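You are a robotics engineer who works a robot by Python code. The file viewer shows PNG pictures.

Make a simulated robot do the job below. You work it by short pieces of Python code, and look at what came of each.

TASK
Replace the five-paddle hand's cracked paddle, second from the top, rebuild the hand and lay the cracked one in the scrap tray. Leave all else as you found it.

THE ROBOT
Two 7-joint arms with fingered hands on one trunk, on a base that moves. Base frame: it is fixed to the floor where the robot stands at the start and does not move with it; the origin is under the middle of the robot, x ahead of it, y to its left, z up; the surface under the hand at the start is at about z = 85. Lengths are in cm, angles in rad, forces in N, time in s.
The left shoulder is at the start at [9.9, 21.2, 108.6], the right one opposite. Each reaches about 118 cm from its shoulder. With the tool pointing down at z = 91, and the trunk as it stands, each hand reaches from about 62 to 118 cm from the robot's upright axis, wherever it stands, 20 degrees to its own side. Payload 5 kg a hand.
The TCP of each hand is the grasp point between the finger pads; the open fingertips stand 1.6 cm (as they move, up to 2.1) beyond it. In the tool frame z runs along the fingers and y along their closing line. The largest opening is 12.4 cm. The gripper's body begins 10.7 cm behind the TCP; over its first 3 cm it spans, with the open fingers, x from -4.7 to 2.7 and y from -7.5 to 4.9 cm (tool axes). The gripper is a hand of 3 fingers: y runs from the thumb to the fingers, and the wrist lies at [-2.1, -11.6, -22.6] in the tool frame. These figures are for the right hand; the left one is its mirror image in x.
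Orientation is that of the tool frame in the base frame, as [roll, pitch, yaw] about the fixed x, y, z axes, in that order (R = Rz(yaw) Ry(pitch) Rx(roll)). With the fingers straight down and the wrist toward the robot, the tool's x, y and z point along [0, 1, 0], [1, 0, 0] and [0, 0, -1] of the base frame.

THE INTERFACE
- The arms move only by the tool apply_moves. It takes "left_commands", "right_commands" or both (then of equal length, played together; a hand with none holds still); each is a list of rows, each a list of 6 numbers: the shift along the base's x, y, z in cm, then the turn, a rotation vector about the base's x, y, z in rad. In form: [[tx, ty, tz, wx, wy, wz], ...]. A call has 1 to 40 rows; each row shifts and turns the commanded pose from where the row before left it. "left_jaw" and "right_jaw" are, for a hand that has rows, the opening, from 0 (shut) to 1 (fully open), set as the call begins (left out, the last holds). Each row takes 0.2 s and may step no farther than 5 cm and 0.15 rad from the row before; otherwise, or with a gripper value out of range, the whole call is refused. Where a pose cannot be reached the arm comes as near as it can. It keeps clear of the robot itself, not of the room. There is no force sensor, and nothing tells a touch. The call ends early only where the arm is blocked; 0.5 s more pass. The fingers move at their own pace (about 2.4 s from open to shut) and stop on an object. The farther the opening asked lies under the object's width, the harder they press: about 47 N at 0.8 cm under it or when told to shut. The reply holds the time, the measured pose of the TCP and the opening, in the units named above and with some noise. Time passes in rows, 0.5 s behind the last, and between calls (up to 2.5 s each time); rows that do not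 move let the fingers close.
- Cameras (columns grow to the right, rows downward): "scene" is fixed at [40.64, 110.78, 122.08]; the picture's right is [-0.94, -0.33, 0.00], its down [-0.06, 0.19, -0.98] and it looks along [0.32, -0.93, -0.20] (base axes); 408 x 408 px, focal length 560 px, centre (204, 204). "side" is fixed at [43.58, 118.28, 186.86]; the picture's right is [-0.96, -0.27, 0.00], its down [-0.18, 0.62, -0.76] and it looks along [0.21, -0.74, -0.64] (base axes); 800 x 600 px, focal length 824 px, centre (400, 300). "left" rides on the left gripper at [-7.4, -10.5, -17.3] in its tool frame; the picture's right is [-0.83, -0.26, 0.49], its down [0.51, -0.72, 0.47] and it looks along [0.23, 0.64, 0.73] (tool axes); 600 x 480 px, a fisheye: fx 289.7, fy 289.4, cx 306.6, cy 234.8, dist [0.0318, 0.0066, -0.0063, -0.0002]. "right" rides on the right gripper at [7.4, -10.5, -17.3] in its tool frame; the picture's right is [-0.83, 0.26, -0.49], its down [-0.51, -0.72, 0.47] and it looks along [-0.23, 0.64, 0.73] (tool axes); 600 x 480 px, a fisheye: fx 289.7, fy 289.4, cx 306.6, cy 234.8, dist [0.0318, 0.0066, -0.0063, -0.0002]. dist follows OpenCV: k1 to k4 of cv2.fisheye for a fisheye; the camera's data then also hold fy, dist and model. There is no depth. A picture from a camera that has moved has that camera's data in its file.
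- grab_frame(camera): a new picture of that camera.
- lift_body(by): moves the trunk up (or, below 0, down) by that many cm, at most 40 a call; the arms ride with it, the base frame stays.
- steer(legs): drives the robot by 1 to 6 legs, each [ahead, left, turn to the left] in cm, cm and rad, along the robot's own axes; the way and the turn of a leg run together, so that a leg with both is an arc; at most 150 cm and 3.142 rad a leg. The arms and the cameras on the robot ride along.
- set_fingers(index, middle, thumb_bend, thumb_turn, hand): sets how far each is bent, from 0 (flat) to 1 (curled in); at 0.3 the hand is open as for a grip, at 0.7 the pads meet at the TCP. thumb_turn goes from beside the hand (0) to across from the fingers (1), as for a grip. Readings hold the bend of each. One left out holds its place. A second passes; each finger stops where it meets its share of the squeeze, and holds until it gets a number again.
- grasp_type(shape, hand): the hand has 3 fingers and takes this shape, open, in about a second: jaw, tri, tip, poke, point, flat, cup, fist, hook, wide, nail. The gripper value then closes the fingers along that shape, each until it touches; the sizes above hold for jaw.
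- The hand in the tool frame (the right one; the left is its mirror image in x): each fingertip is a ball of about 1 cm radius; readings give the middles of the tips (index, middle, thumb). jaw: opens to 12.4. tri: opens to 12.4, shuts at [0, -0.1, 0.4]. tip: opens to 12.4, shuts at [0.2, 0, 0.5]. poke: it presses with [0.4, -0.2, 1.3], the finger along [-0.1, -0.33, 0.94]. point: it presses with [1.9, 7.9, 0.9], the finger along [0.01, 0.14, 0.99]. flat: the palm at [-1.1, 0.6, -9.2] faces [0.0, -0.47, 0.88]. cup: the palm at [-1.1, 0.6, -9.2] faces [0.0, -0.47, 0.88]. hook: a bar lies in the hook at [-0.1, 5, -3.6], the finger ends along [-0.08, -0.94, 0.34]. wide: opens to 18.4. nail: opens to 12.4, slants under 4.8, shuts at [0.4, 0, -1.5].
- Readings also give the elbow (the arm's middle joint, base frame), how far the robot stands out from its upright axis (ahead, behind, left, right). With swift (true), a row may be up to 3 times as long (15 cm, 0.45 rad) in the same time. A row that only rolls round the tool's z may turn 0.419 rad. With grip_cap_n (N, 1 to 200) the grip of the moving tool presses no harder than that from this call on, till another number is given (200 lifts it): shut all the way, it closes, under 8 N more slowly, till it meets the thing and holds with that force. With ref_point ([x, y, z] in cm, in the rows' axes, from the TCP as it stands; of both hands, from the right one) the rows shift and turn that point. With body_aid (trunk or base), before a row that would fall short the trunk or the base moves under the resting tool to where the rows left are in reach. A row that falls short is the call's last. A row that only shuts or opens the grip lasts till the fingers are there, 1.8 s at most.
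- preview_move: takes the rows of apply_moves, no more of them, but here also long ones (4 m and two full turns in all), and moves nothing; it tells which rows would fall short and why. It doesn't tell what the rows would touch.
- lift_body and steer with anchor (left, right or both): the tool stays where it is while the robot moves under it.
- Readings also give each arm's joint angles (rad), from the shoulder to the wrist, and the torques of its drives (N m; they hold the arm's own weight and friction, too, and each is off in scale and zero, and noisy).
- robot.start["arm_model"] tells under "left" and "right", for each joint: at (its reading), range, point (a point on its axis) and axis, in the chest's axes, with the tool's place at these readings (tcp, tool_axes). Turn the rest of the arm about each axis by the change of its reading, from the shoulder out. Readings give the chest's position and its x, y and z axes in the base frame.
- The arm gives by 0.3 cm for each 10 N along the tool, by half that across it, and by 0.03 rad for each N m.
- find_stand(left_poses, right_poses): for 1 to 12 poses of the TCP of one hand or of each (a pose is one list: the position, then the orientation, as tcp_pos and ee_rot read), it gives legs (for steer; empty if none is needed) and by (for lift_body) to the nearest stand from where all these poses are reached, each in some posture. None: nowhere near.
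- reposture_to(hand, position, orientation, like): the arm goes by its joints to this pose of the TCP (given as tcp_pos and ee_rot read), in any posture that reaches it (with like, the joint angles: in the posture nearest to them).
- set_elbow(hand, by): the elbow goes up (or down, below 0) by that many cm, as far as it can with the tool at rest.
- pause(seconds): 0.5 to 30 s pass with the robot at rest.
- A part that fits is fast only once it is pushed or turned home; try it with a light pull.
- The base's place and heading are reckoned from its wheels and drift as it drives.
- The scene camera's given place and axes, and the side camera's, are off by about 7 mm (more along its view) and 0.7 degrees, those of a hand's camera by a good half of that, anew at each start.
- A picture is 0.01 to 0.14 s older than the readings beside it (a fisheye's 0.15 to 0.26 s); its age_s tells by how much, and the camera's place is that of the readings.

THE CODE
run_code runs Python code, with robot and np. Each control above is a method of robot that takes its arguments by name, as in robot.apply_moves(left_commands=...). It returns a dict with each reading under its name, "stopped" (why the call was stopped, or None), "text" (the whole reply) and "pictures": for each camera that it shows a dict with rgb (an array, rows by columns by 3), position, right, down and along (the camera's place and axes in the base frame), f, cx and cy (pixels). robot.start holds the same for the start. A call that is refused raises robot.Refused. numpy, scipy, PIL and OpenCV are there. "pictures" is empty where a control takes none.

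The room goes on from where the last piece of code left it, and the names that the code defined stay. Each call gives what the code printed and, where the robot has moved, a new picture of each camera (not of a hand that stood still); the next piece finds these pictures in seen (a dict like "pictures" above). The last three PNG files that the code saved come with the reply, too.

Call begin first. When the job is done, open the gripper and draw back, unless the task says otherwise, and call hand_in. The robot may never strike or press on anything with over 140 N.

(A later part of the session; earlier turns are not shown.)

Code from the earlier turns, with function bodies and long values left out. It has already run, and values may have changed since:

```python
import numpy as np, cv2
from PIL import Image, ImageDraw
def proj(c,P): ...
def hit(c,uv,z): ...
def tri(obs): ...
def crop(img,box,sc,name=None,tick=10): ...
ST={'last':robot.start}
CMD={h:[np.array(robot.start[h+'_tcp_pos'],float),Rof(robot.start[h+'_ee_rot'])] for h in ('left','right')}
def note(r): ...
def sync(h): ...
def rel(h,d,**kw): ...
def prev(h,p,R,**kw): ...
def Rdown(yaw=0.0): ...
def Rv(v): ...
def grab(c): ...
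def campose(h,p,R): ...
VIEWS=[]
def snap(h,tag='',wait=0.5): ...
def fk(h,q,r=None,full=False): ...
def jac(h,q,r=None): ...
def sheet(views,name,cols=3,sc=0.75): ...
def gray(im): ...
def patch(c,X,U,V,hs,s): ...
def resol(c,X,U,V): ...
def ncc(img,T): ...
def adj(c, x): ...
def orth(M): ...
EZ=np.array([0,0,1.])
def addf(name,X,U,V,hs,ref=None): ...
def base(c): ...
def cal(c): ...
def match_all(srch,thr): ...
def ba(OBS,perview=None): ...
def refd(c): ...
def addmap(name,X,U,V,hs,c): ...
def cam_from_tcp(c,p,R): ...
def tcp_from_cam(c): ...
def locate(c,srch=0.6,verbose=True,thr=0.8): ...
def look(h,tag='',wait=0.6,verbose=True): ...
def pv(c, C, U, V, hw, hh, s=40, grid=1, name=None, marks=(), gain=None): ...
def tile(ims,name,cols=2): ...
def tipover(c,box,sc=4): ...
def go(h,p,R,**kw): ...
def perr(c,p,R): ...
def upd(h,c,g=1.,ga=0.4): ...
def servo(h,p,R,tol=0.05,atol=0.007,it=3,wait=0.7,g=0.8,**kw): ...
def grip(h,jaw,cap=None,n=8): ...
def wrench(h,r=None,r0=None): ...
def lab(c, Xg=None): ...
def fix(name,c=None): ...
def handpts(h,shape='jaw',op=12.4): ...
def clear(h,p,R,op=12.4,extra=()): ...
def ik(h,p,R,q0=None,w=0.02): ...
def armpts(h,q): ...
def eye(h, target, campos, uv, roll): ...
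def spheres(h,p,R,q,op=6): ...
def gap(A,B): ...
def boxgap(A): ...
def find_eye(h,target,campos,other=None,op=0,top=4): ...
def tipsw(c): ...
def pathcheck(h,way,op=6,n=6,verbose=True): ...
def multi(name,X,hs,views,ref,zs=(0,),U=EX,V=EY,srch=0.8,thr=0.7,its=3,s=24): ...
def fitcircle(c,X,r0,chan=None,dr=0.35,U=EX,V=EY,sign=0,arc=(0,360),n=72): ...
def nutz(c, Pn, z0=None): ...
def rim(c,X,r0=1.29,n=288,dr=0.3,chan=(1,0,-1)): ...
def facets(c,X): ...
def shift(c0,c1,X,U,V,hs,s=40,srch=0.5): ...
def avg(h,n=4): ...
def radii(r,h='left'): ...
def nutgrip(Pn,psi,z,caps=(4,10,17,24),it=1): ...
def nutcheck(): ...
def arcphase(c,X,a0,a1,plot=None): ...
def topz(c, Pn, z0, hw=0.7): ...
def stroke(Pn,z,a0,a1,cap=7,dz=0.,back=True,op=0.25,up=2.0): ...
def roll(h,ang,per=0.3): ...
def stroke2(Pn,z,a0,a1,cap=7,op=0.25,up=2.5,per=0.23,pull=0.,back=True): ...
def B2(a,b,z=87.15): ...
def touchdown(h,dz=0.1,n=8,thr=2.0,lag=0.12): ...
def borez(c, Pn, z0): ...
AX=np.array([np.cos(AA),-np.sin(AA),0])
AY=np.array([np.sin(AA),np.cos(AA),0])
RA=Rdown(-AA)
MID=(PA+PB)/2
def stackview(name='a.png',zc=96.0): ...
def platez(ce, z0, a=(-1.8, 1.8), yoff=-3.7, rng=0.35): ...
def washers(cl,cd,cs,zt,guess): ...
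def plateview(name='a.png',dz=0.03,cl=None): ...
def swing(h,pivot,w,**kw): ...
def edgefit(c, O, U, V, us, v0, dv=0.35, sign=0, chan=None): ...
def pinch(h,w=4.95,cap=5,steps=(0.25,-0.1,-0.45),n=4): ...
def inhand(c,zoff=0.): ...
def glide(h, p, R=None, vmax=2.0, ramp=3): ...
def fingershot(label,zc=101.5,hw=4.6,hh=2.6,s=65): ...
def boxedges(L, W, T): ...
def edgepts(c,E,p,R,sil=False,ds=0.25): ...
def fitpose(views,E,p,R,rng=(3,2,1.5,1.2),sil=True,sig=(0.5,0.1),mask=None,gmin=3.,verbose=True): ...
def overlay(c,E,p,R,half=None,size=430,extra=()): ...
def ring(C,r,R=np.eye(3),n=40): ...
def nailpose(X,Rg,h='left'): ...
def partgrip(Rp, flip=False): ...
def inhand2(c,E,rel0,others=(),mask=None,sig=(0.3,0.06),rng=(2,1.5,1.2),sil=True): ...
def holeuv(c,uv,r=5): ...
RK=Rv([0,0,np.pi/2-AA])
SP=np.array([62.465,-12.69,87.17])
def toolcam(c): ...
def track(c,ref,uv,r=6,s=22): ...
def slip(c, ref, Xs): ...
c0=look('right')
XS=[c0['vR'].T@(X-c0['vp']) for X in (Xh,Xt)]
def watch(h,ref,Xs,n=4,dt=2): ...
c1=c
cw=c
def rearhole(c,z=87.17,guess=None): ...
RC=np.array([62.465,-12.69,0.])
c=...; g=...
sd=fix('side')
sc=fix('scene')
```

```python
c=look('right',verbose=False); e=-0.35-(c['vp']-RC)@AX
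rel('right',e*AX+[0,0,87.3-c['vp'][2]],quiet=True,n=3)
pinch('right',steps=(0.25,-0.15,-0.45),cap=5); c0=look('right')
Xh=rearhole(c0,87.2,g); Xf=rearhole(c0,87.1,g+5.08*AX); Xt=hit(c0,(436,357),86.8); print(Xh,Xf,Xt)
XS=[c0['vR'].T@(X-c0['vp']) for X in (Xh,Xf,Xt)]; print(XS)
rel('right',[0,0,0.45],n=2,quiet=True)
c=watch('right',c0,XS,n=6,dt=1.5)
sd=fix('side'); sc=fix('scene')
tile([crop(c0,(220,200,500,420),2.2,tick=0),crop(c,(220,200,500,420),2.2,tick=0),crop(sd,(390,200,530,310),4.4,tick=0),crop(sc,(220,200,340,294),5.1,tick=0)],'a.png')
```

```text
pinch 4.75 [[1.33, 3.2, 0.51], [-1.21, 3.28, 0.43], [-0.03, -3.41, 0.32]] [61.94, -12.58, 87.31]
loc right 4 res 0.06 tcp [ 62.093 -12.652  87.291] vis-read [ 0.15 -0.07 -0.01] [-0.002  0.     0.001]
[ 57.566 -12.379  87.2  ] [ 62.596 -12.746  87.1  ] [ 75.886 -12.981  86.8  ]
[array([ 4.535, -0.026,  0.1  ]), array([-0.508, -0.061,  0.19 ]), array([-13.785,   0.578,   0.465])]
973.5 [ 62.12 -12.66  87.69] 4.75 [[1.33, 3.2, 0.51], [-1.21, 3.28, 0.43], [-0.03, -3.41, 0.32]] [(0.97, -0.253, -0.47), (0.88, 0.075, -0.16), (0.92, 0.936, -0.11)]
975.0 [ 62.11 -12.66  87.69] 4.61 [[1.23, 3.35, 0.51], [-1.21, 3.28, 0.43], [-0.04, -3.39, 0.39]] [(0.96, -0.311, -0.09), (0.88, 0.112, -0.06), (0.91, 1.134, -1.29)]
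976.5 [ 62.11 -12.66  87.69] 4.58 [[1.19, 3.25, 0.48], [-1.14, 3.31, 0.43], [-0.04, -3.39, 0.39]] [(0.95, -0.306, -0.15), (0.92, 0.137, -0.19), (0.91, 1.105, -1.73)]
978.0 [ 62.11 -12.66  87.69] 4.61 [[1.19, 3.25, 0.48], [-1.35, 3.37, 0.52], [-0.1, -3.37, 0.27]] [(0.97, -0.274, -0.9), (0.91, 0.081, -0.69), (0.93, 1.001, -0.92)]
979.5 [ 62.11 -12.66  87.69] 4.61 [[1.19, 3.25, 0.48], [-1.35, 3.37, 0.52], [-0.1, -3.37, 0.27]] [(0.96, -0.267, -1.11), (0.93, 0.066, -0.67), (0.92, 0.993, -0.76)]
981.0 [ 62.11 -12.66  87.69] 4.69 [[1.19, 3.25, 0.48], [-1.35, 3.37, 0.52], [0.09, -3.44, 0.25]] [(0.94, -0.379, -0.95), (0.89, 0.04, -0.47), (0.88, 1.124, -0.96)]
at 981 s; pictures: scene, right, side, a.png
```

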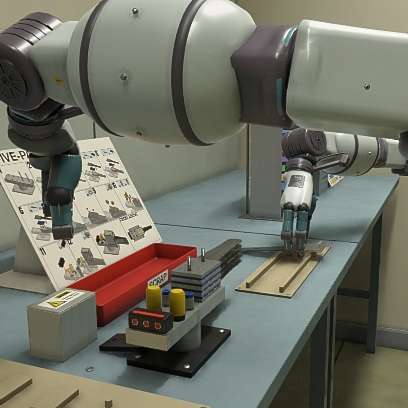

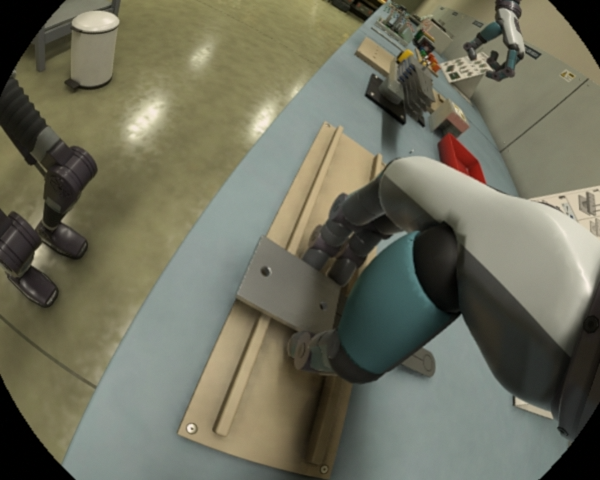

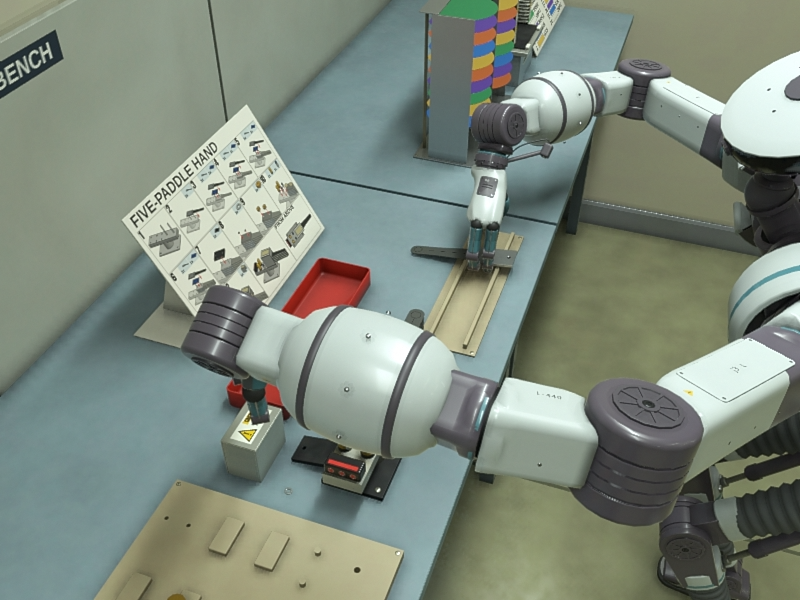

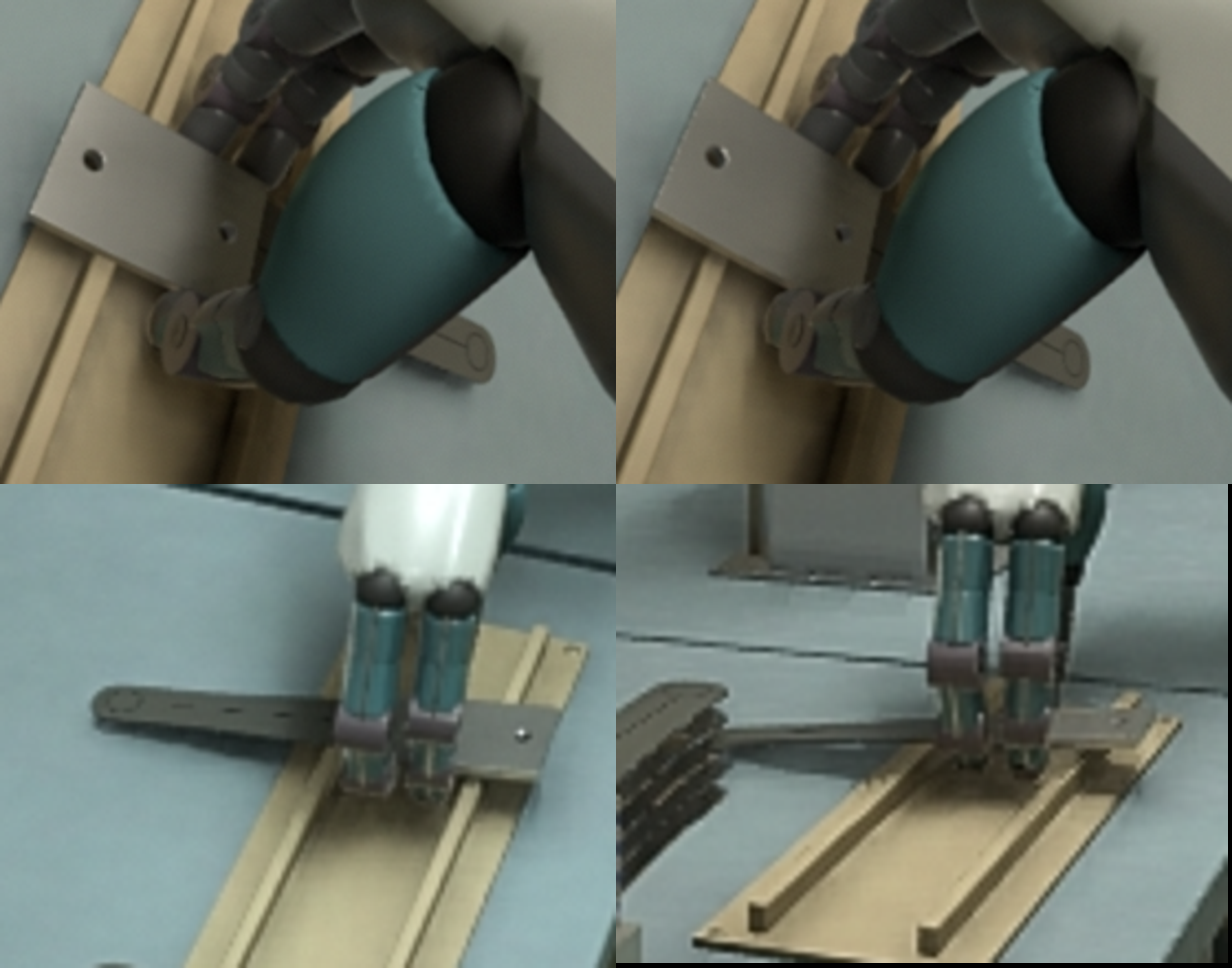

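```python
rel('right',[0,0,0.4],n=2,quiet=True)
c=watch('right',c0,XS,n=6,dt=1.0)
sd=fix('side'); sc=fix('scene')
tile([crop(c0,(220,200,500,420),2.2,tick=0),crop(c,(220,200,500,420),2.2,tick=0),crop(sd,(390,200,530,310),4.4,tick=0),crop(sc,(220,200,340,294),5.1,tick=0)],'a.png')
print(ST['last']['text'])
```

```text
982.5 [ 62.14 -12.66  88.12] 4.69 [[1.19, 3.25, 0.48], [-1.36, 3.43, 0.54], [0.09, -3.44, 0.25]] [(0.91, -0.616, -1.19), (0.76, -0.001, -0.42), (0.89, 1.812, -0.23)]
983.5 [ 62.13 -12.66  88.11] 4.69 [[1.19, 3.25, 0.48], [-1.36, 3.43, 0.54], [0.09, -3.44, 0.25]] [(0.91, -0.61, -1.21), (0.77, 0.005, -0.37), (0.87, 1.807, -0.22)]
984.5 [ 62.13 -12.66  88.12] 4.69 [[1.19, 3.25, 0.48], [-1.36, 3.43, 0.54], [0.09, -3.44, 0.25]] [(0.91, -0.61, -1.17), (0.75, 0.004, -0.48), (0.87, 1.81, -0.25)]
985.5 [ 62.13 -12.66  88.12] 4.69 [[1.19, 3.25, 0.48], [-1.36, 3.43, 0.54], [0.09, -3.44, 0.25]] [(0.91, -0.609, -1.18), (0.75, -0.002, -0.46), (0.87, 1.812, -0.3)]
986.5 [ 62.13 -12.66  88.11] 4.69 [[1.19, 3.25, 0.48], [-1.36, 3.43, 0.54], [0.09, -3.44, 0.25]] [(0.91, -0.61, -1.18), (0.78, 0.004, -0.38), (0.87, 1.809, -0.28)]
987.5 [ 62.13 -12.66  88.11] 4.69 [[1.19, 3.25, 0.48], [-1.36, 3.43, 0.54], [0.09, -3.44, 0.25]] [(0.91, -0.61, -1.18), (0.78, 0.002, -0.39), (0.88, 1.81, -0.27)]
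time: 987.5
left_tcp_pos: [83.87, 47.9, 103.14]
left_ee_rot: [-3.141, -0.001, 0.57]
left_opening: 4.86
left_shape: nail
left_bend: [0.64, 0.93, 0.45, 1.0]
left_fingertips: [[-0.21, 3.39, -1.37], [1.25, -0.3, -5.68], [-0.3, -3.52, -1.56]]
left_joint angles: [-0.424, 2.136, 1.091, 1.164, 2.347, -1.253, -0.962]
left_joint torques: [36.16, 15.79, 21.25, -5.47, 1.06, 1.21, 0.01]
left_elbow: [35.18, 59.91, 121.29]
right_tcp_pos: [61.99, -12.6, 88.16]
right_ee_rot: [3.14, -0.002, 3.075]
right_opening: 4.69
right_shape: tri
right_bend: [0.55, 0.55, 0.55, 1.0]
right_fingertips: [[1.19, 3.25, 0.48], [-1.36, 3.43, 0.54], [0.09, -3.44, 0.25]]
right_joint angles: [2.005, 1.012, -1.292, 2.058, 1.841, -1.147, -0.522]
right_joint torques: [32.47, 2.66, 18.52, 0.43, 1.0, 1.18, 0.3]
right_elbow: [37.92, -60.17, 104.26]
trunk travel left (down, up): [-27.5, 28.8]
robot x, y, heading: [-0.12, 0.1, -0.0]
stands out: [89.2, 29.7, 71.3, 68.5]
chest position: [8.2, 0.07, 109.89]
chest axes: [[0.808, 0.0, -0.5892], [0.0, 1.0, 0.0], [0.5892, 0.0, 0.808]]
at 987 s; pictures: scene, right, side, a.png
```

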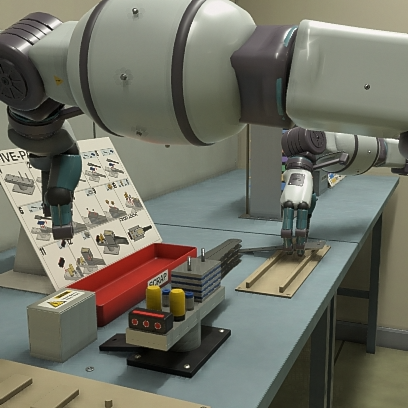

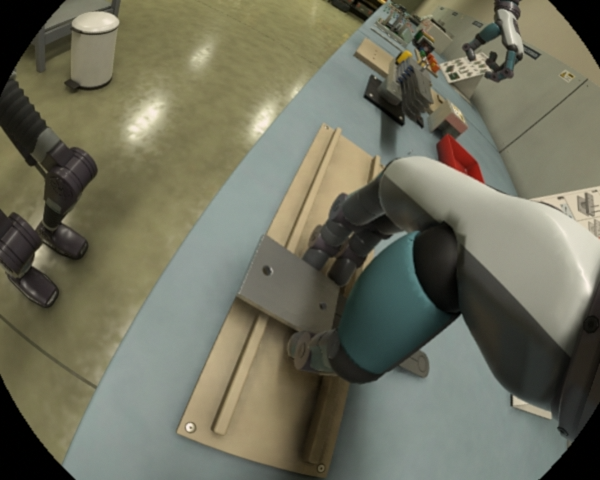

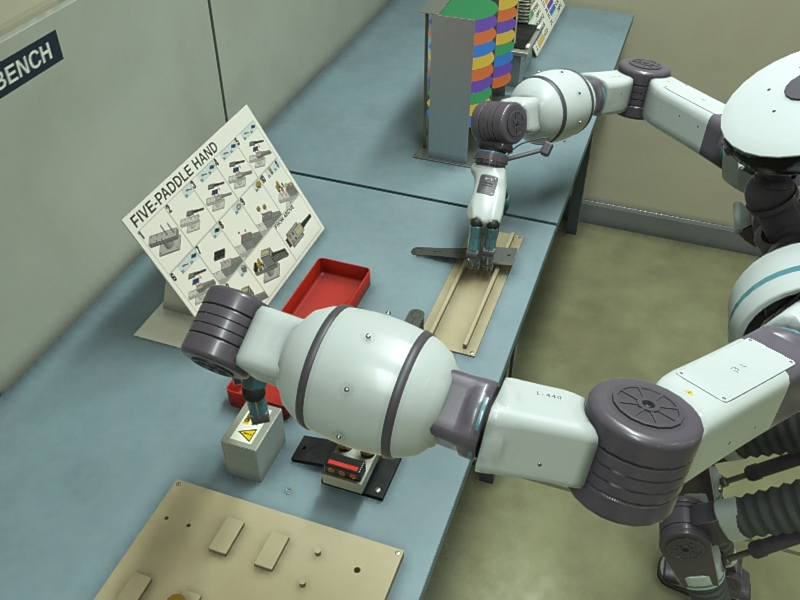

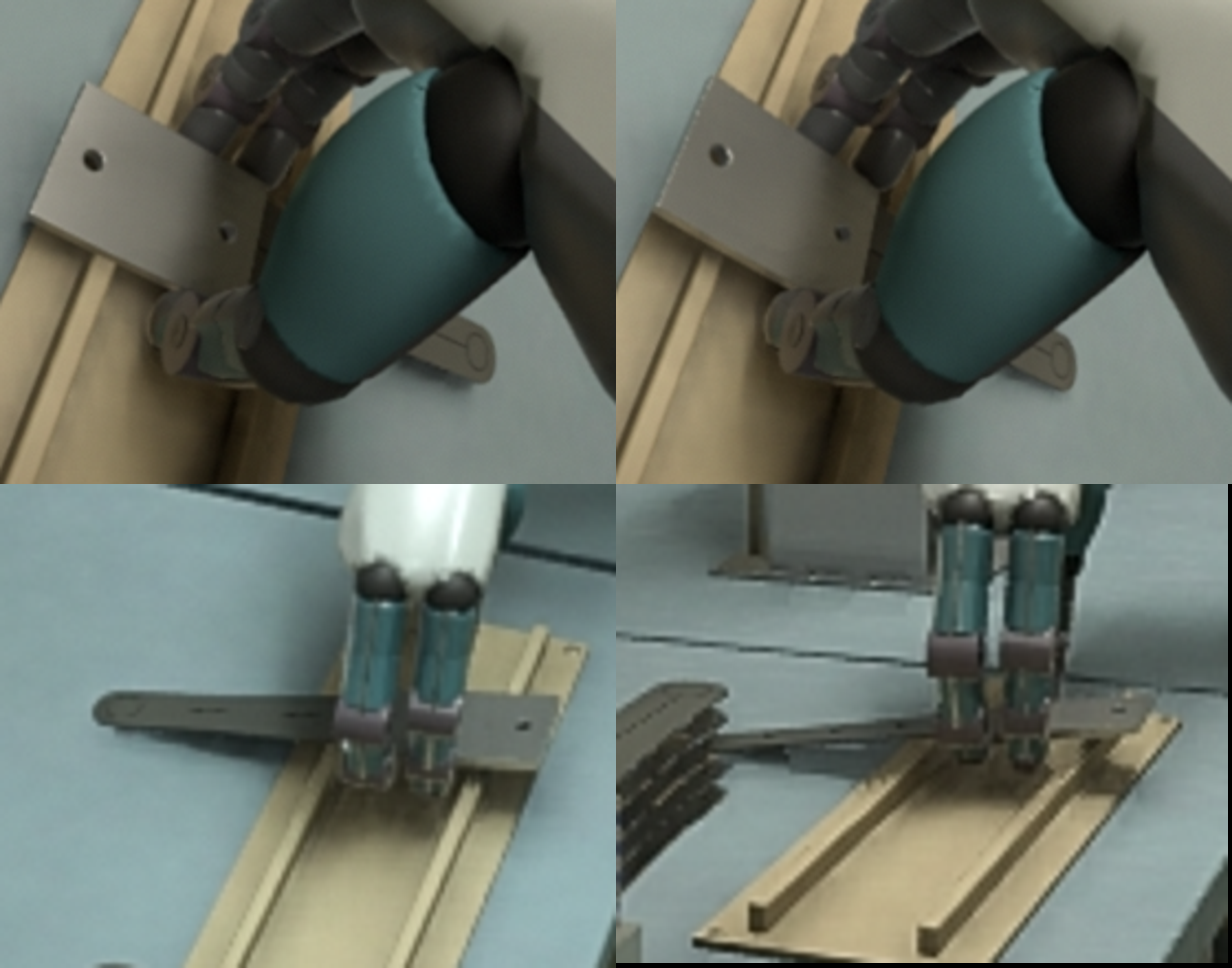

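```python
t=toolcam(c); m,q=track(c,c0,proj(t,XS[2])); print(q)
print('tip',tri([(c,q),(sd,(390+122/4.4,200+(711-484)/4.4))]))
rel('right',[0,0,0.3],n=3,quiet=True)
c=watch('right',c0,XS,n=3,dt=1.0)
sd=fix('side'); sc=fix('scene')
tile([crop(c0,(220,200,500,420),2.2,tick=0),crop(c,(220,200,500,420),2.2,tick=0),crop(sd,(390,200,530,310),4.4,tick=0),crop(sc,(220,200,340,294),5.1,tick=0)],'a.png')
```

```text
[421.224 361.112]
tip (array([ 76.163, -12.888,  85.451]), [array([-0.7, -0.3]), array([-0.2, -0.3])])
988.9 [ 62.15 -12.63  88.38] 4.69 [[1.19, 3.25, 0.48], [-1.36, 3.43, 0.54], [0.09, -3.44, 0.25]] [(0.88, -0.665, -1.53), (0.73, -0.024, -0.41), (0.86, 1.909, -0.11)]
989.9 [ 62.15 -12.63  88.38] 4.69 [[1.19, 3.25, 0.48], [-1.36, 3.43, 0.54], [0.09, -3.44, 0.25]] [(0.87, -0.665, -1.54), (0.73, -0.028, -0.44), (0.85, 1.908, -0.08)]
990.9 [ 62.15 -12.63  88.38] 4.69 [[1.19, 3.25, 0.48], [-1.36, 3.43, 0.54], [0.09, -3.44, 0.25]] [(0.87, -0.667, -1.52), (0.73, -0.027, -0.37), (0.85, 1.908, -0.1)]
at 991 s; pictures: scene, right, side, a.png
```

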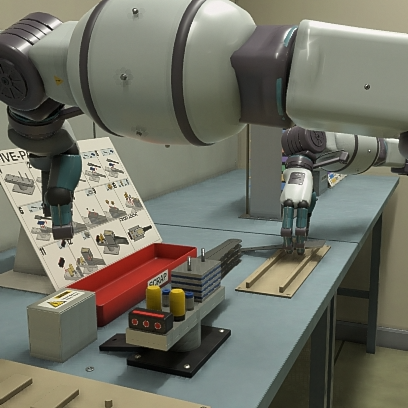

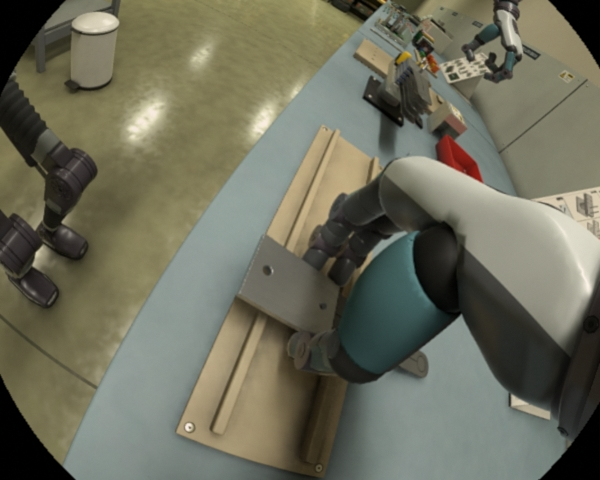

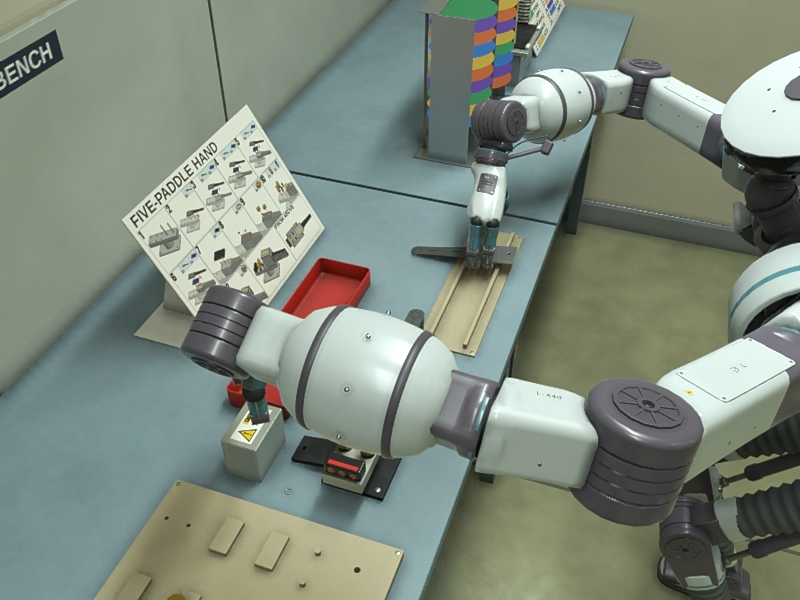

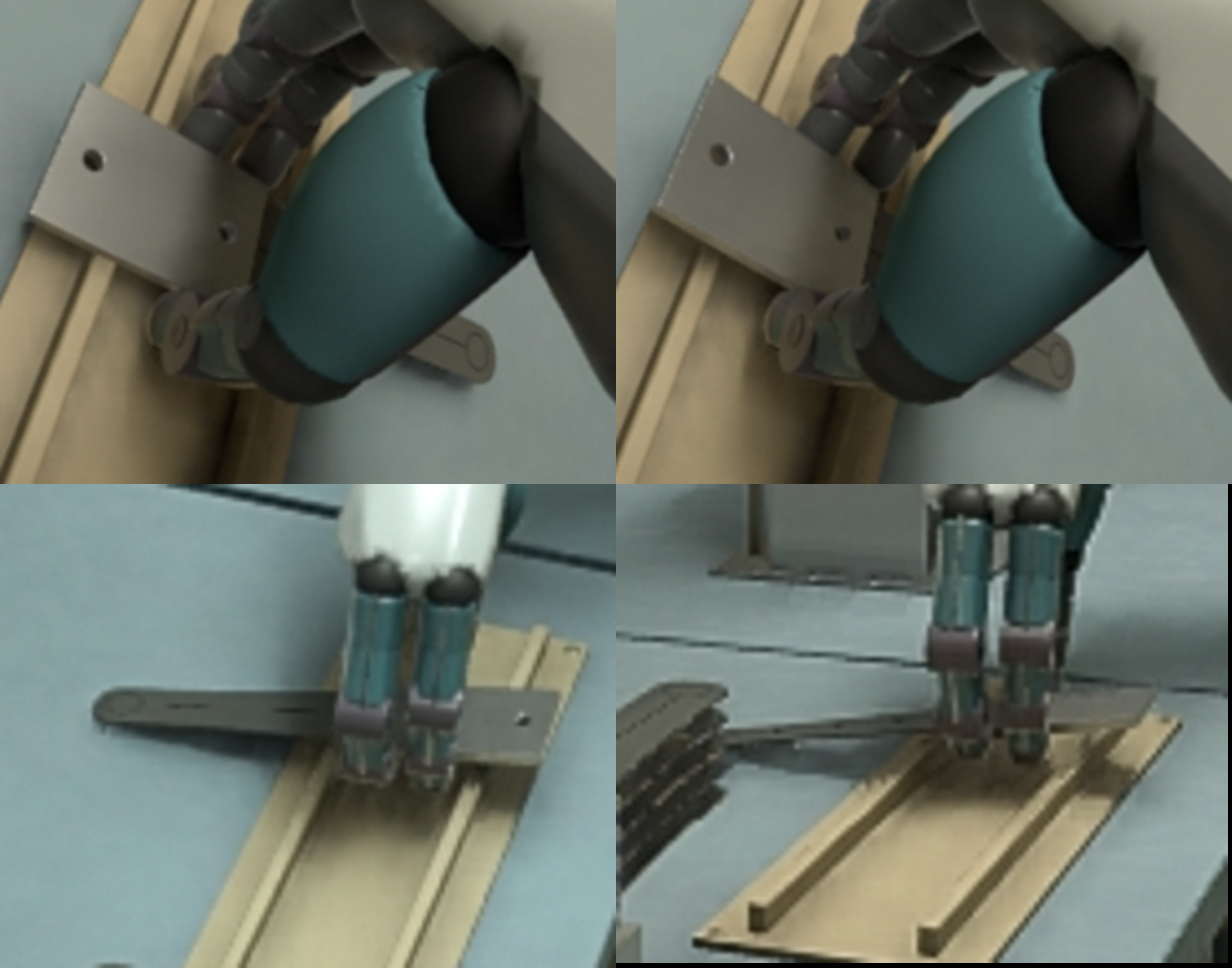

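```python
rel('right',[0,0,-1.1],n=6,quiet=True)
c=look('right',verbose=False); print(slip(c,c0,XS))
grip('right',5.7/12.4,200,n=3)
c=look('right',verbose=False); print(slip(c,c0,XS))
note(robot.grasp_type(shape='tri',hand='left')); grip('left',6.2/12.4,200,n=6)
pathcheck('left',[(MID+[0,0,104],RA),(MID+[0,0,100.5],RA)],op=6.2)
go('left',MID+[0,0,104],RA)
cl=servo('left',MID+[0,0,100.6],RA,it=1)
Image.fromarray(cl['rgb']).resize((1200,960),Image.BICUBIC).save('a.png')
```

```text
[(0.98, -0.031, -0.16), (0.94, 0.056, -0.22), (0.96, 0.147, -0.85)]
grip right open 5.61 tips [[1.2, 3.82, 0.51], [-1.21, 3.83, 0.54], [0.0, -3.85, 0.29]] bend [0.52, 0.52, 0.52, 1.0] pos [62.03, -12.65, 87.23]
[(0.96, -0.037, -0.36), (0.96, 0.013, -0.26), (0.96, 0.035, -0.87)]
grip left open 6.15 tips [[-1.2, 4.03, 0.57], [1.29, 4.02, 0.41], [0.02, -4.21, 0.25]] bend [0.5, 0.5, 0.5, 1.0] pos [83.85, 47.9, 103.15]
  leg box 3.8 other 28.3 ik 0.00 [ 0.41  2.33  0.21  2.05  1.78 -0.65  0.73]
  leg box 0.6 other 28.3 ik 0.00 [ 0.38  2.34  0.17  2.08  1.69 -0.58  0.81]
left t 1001.0 pos [ 69.69  34.12 103.93] rpy [3.138, -0.003, 1.506] open 6.15 err [ 0.26 -0.18 -0.17] [ 0.003 -0.007  0.011]
 servo left n 23 err [-0.057 -0.123  0.028] [ 0.003 -0.001 -0.   ] read-vis [ 0.04  0.1  -0.03]
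 servo left n 23 err [ 0.046 -0.092  0.015] [ 0.003 -0.001 -0.   ] read-vis [-0.06 -0.05  0.01]
at 1004 s; pictures: scene, right, left, side, a.png
```

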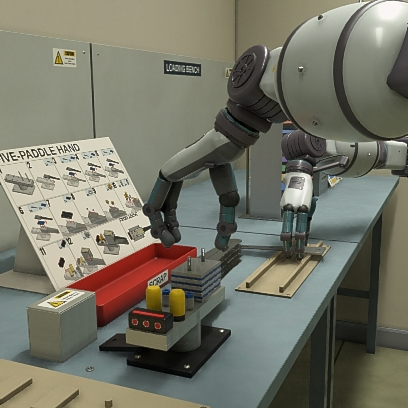

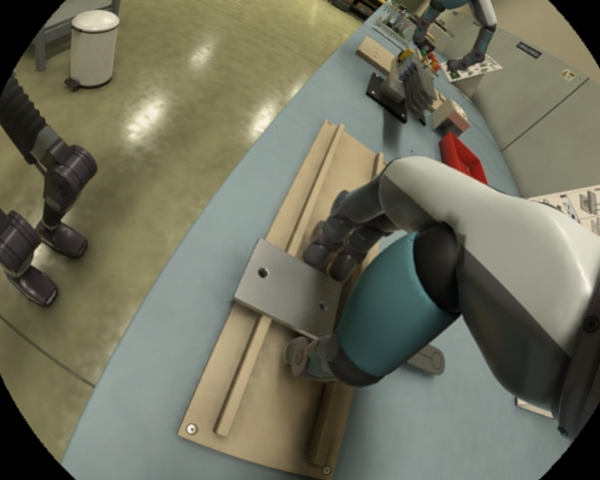

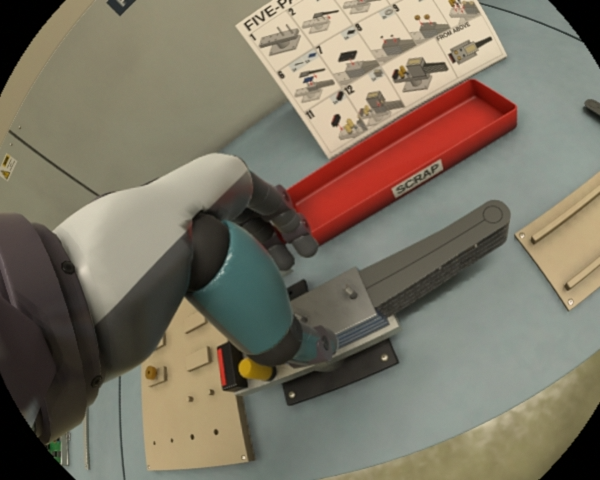

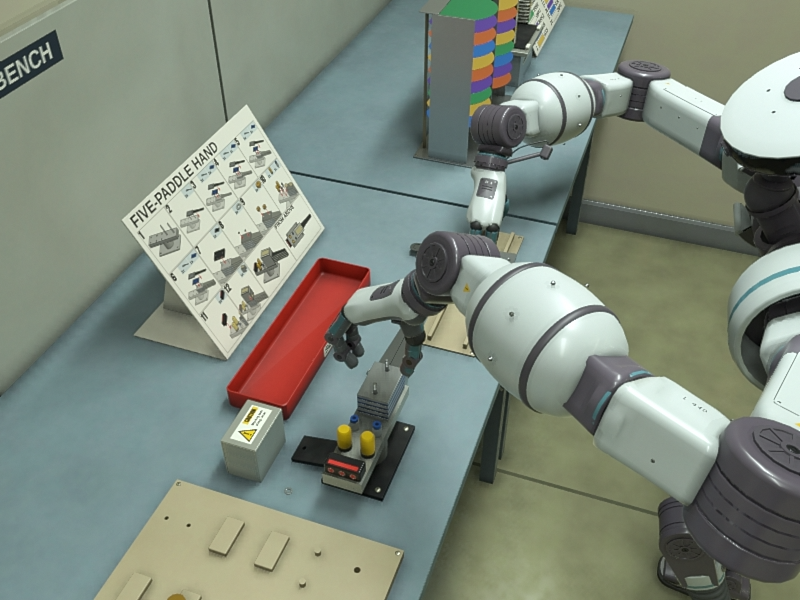

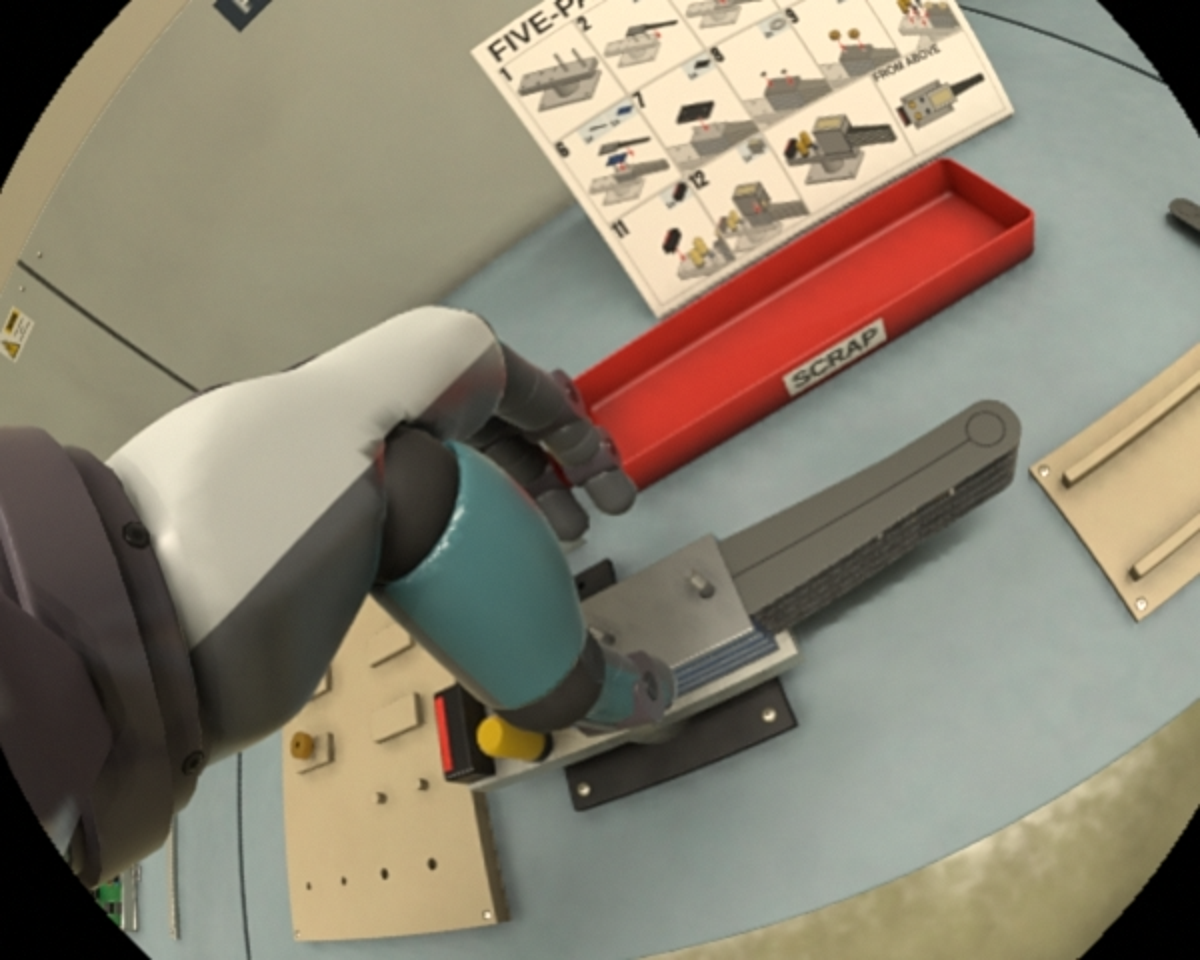

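```python
cl=servo('left',MID+[0,0,96.45],RA,it=2,step=1.0)
def fric(h,dirv,amp=0.15,seq=(1,1,1,-1,-1,-1,-1,-1,-1,1,1,1)):
    r0=avg(h,2); c0=look(h,wait=0.5,verbose=False); p0=CMD[h][0].copy()
    for s in seq:
        rel(h,s*amp*dirv,quiet=True,n=1); c=look(h,wait=0.5,verbose=False); r=avg(h,2)
        print('  cmd %.2f vis %.3f'%((CMD[h][0]-p0)@dirv,(c['vp']-c0['vp'])@dirv),'F',np.round(wrench(h,r,r0)[:3]@dirv,1),ST['last'][h+'_opening'],np.array(ST['last'][h+'_fingertips'])[:,0])
fric('left',-AY)
pinch('left',steps=(0.25,-0.15,-0.45),cap=5)
fric('left',-AY)
grip('left',5.7/12.4,200,n=3)
```

```text
servo left n 20 err [ 0.018 -0.048  0.033] [ 0.002 -0.001 -0.   ] read-vis [-0.12  0.06  0.06]
  cmd 0.15 vis 0.097 F -1.1 6.15 [-1.2   1.29  0.02]
  cmd 0.30 vis 0.219 F -0.7 6.15 [-1.2   1.29  0.02]
  cmd 0.45 vis 0.407 F -2.0 6.15 [-1.2   1.29  0.02]
  cmd 0.30 vis 0.318 F -0.3 6.15 [-1.2   1.29  0.02]
  cmd 0.15 vis 0.111 F -0.5 6.15 [-1.2   1.29  0.02]
  cmd 0.00 vis 0.008 F -0.2 6.15 [-1.2   1.29  0.02]
  cmd -0.15 vis -0.142 F 0.0 6.15 [-1.2   1.29  0.02]
  cmd -0.30 vis -0.300 F -0.3 6.15 [-1.2   1.29  0.02]
  cmd -0.45 vis -0.441 F 0.6 6.15 [-1.2   1.29  0.02]
  cmd -0.30 vis -0.338 F -0.8 6.15 [-1.2   1.29  0.02]
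  cmd -0.15 vis -0.184 F -1.0 6.15 [-1.2   1.29  0.02]
  cmd 0.00 vis -0.050 F -0.6 6.15 [-1.2   1.29  0.02]
pinch 4.56 [[-1.27, 3.28, 0.46], [1.2, 3.27, 0.44], [-0.06, -3.41, 0.31]] [69.73, 34.26, 96.38]
  cmd 0.15 vis 0.149 F 2.2 4.7 [-1.23  1.2  -0.03]
  cmd 0.30 vis 0.265 F 2.6 4.7 [-1.16  1.2  -0.03]
  cmd 0.45 vis 0.392 F 3.2 4.7 [-1.16  1.2  -0.03]
  cmd 0.30 vis 0.332 F 0.7 4.7 [-1.16  1.19 -0.03]
  cmd 0.15 vis 0.191 F -1.4 4.67 [-1.34  1.19  0.02]
  cmd 0.00 vis 0.095 F -2.7 4.67 [-1.34  1.19 -0.13]
  cmd -0.15 vis -0.033 F -3.3 4.64 [-1.34  1.19 -0.13]
  cmd -0.30 vis -0.179 F -3.1 4.43 [-1.34  1.19  0.03]
  cmd -0.45 vis -0.385 F -0.2 4.48 [-1.34  1.22  0.01]
  cmd -0.30 vis -0.275 F 0.3 4.33 [-1.36  1.18  0.  ]
  cmd -0.15 vis -0.201 F -0.0 4.32 [-1.36  1.18 -0.08]
  cmd 0.00 vis 0.015 F -0.7 4.36 [-1.36  1.18  0.04]
grip left open 5.77 tips [[-1.26, 3.81, 0.48], [1.13, 3.83, 0.46], [0.01, -3.82, 0.31]] bend [0.52, 0.52, 0.52, 1.0] pos [69.67, 34.38, 96.4]
at 1063 s; pictures: scene, left, side
```

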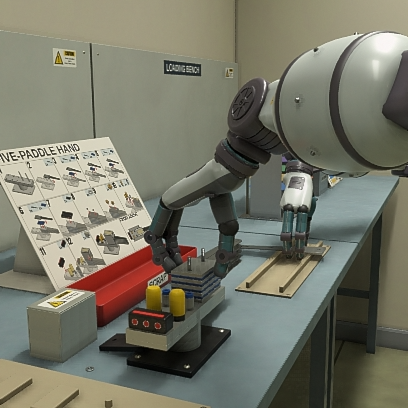

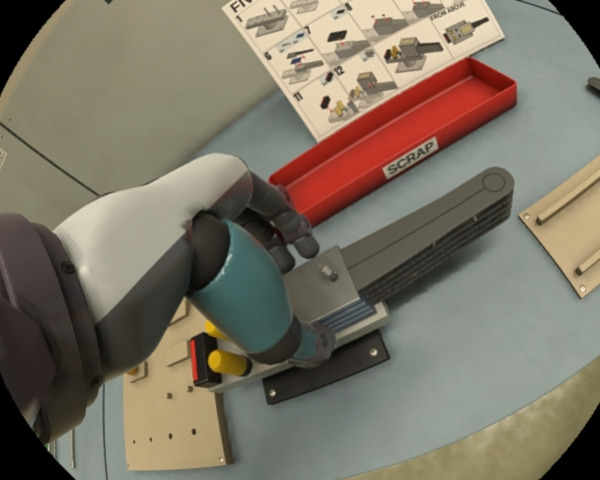

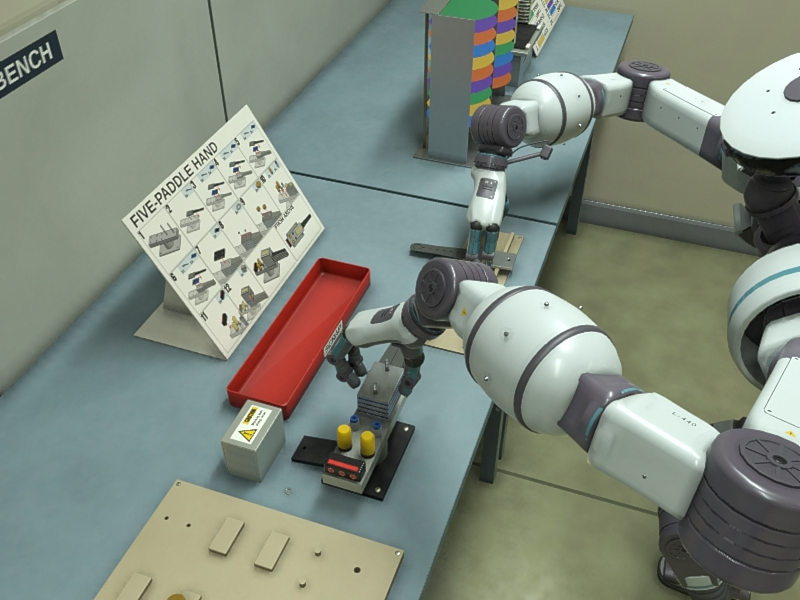

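```python
vs=[v for v in VIEWS[-13:]]
cl=look('left')
ims=[pv(v,MID+[0,0,95.5]-2.465*AX-2*AY,-AY,EZ,5,3,s=55,grid=1,gain=0.6) for v in (vs[0],vs[6],vs[9],vs[12],cl)]
tile(ims,'a.png',2)
ims=[crop(np.clip(255*(v['rgb']/255.)**0.6,0,255).astype(np.uint8),(250,210,410,370),3.6,tick=0) for v in (vs[0],vs[9],vs[12],cl)]
tile(ims,'b.png',2)
```

```text
loc left 20 res 0.09 tcp [69.737 34.267 96.45 ] vis-read [ 0.07 -0.11  0.05] [-0.001 -0.001 -0.002]
at 1063 s; pictures: scene, side, a.png, b.png
```

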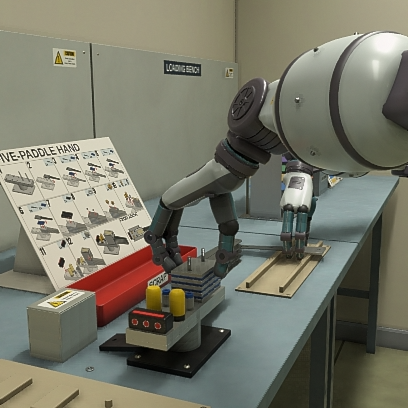

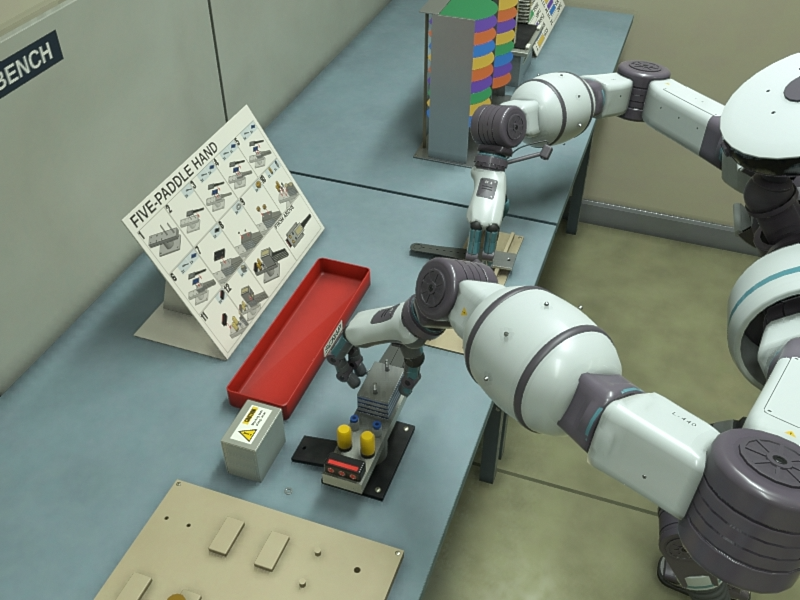

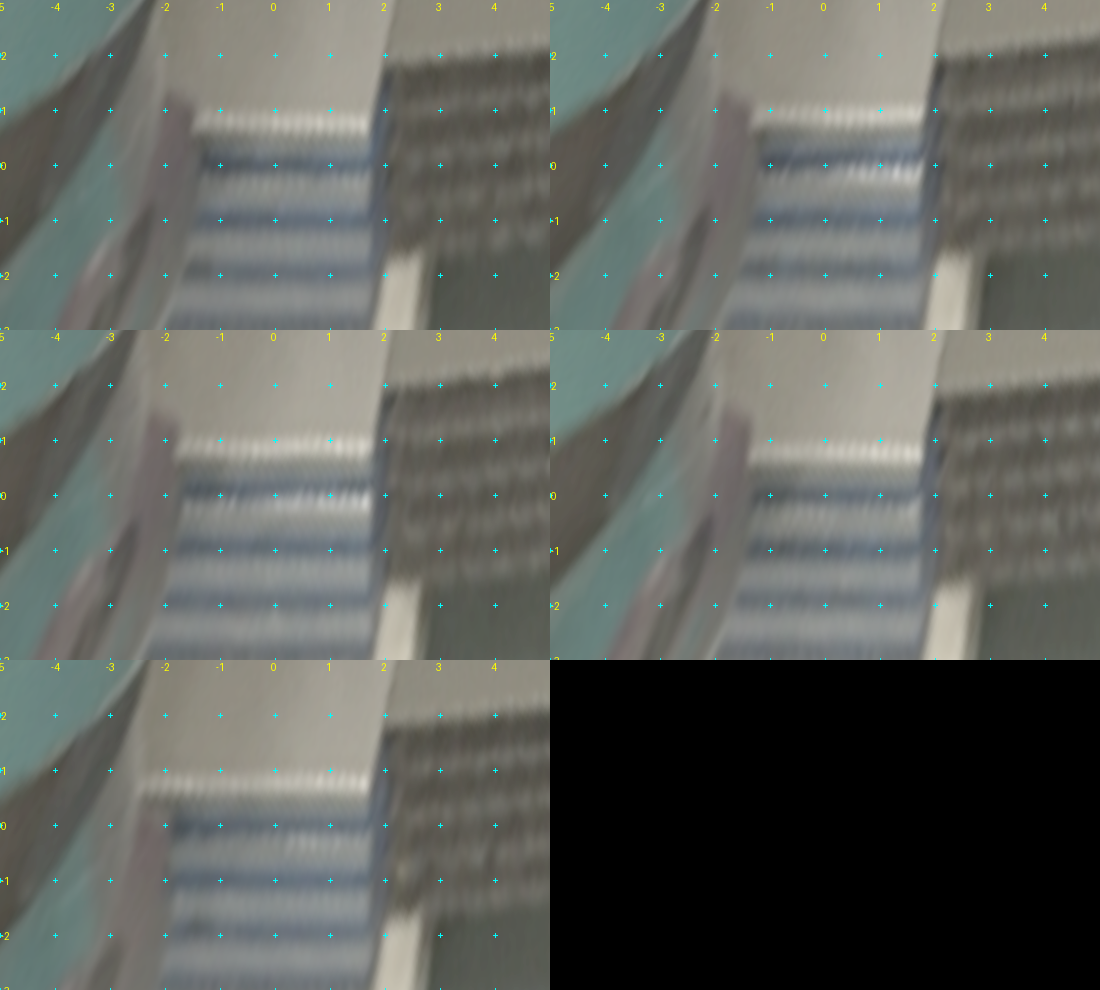

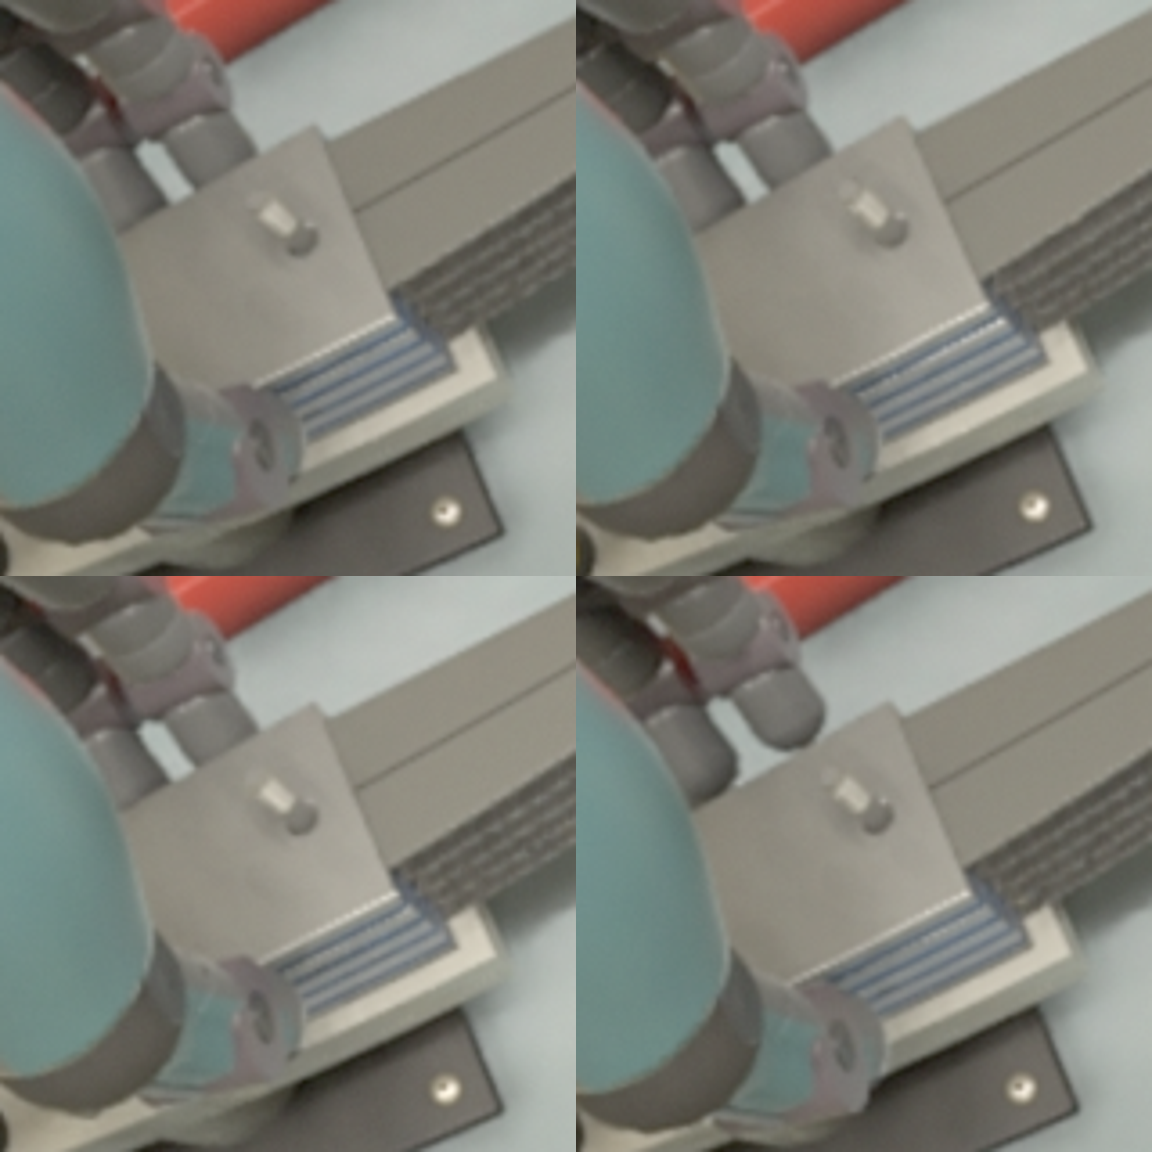

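```python
for v in vs:
    T=np.array(v['tips']); W=v['vp']+T@v['vR'].T
    print(np.round(T[:,1:].ravel(),2),'world across',np.round((W-MID)@AX,2),'z',np.round(W[:,2],2),'along',np.round((W-MID)@AY,2))
sc=fix('scene'); 
im=crop(np.clip(255*(sc['rgb']/255.)**0.6,0,255).astype(np.uint8),(135,200,255,300),9,tick=10); im.save('a.png')
```

```text
[ 3.28  0.46  3.27  0.44 -3.41  0.31] world across [ 3.27  3.26 -3.42] z [96.02 96.05 96.16] along [-1.26  1.21 -0.05]
[ 3.25  0.52  3.27  0.44 -3.36  0.35] world across [ 3.25  3.26 -3.36] z [95.96 96.05 96.12] along [-1.37  1.06 -0.17]
[ 3.25  0.49  3.27  0.44 -3.36  0.35] world across [ 3.25  3.27 -3.36] z [95.96 96.02 96.1 ] along [-1.41  0.95 -0.28]
[ 3.25  0.49  3.27  0.44 -3.36  0.35] world across [ 3.25  3.27 -3.36] z [95.96 96.02 96.1 ] along [-1.54  0.82 -0.41]
[ 3.25  0.49  3.25  0.59 -3.36  0.35] world across [ 3.26  3.26 -3.35] z [95.97 95.88 96.11] along [-1.48  0.87 -0.35]
[ 3.29  0.52  3.25  0.59 -3.36  0.28] world across [ 3.32  3.29 -3.33] z [95.94 95.88 96.18] along [-1.52  1.01 -0.31]
[ 3.29  0.52  3.25  0.59 -3.36  0.3 ] world across [ 3.29  3.25 -3.36] z [95.97 95.9  96.18] along [-1.43  1.1  -0.21]
[ 3.29  0.52  3.25  0.59 -3.36  0.3 ] world across [ 3.28  3.25 -3.36] z [95.98 95.91 96.19] along [-1.3   1.23 -0.08]
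[ 3.29  0.52  3.25  0.59 -3.36  0.3 ] world across [ 3.28  3.25 -3.36] z [95.97 95.9  96.18] along [-1.16  1.38  0.07]
[ 3.29  0.52  3.28  0.44 -3.4   0.33] world across [ 3.31  3.3  -3.38] z [95.94 96.03 96.14] along [-0.95  1.58  0.35]
[ 3.17  0.49  3.22  0.51 -3.3   0.38] world across [ 3.15  3.21 -3.31] z [95.97 95.95 96.08] along [-1.07  1.47  0.29]
[ 3.17  0.49  3.22  0.51 -3.41  0.35] world across [ 3.2   3.25 -3.38] z [95.96 95.95 96.11] along [-1.15  1.39  0.13]
[ 3.17  0.49  3.22  0.51 -3.41  0.35] world across [ 3.2   3.26 -3.37] z [95.99 95.97 96.12] along [-1.37  1.17 -0.08]
at 1063 s; pictures: a.png
```

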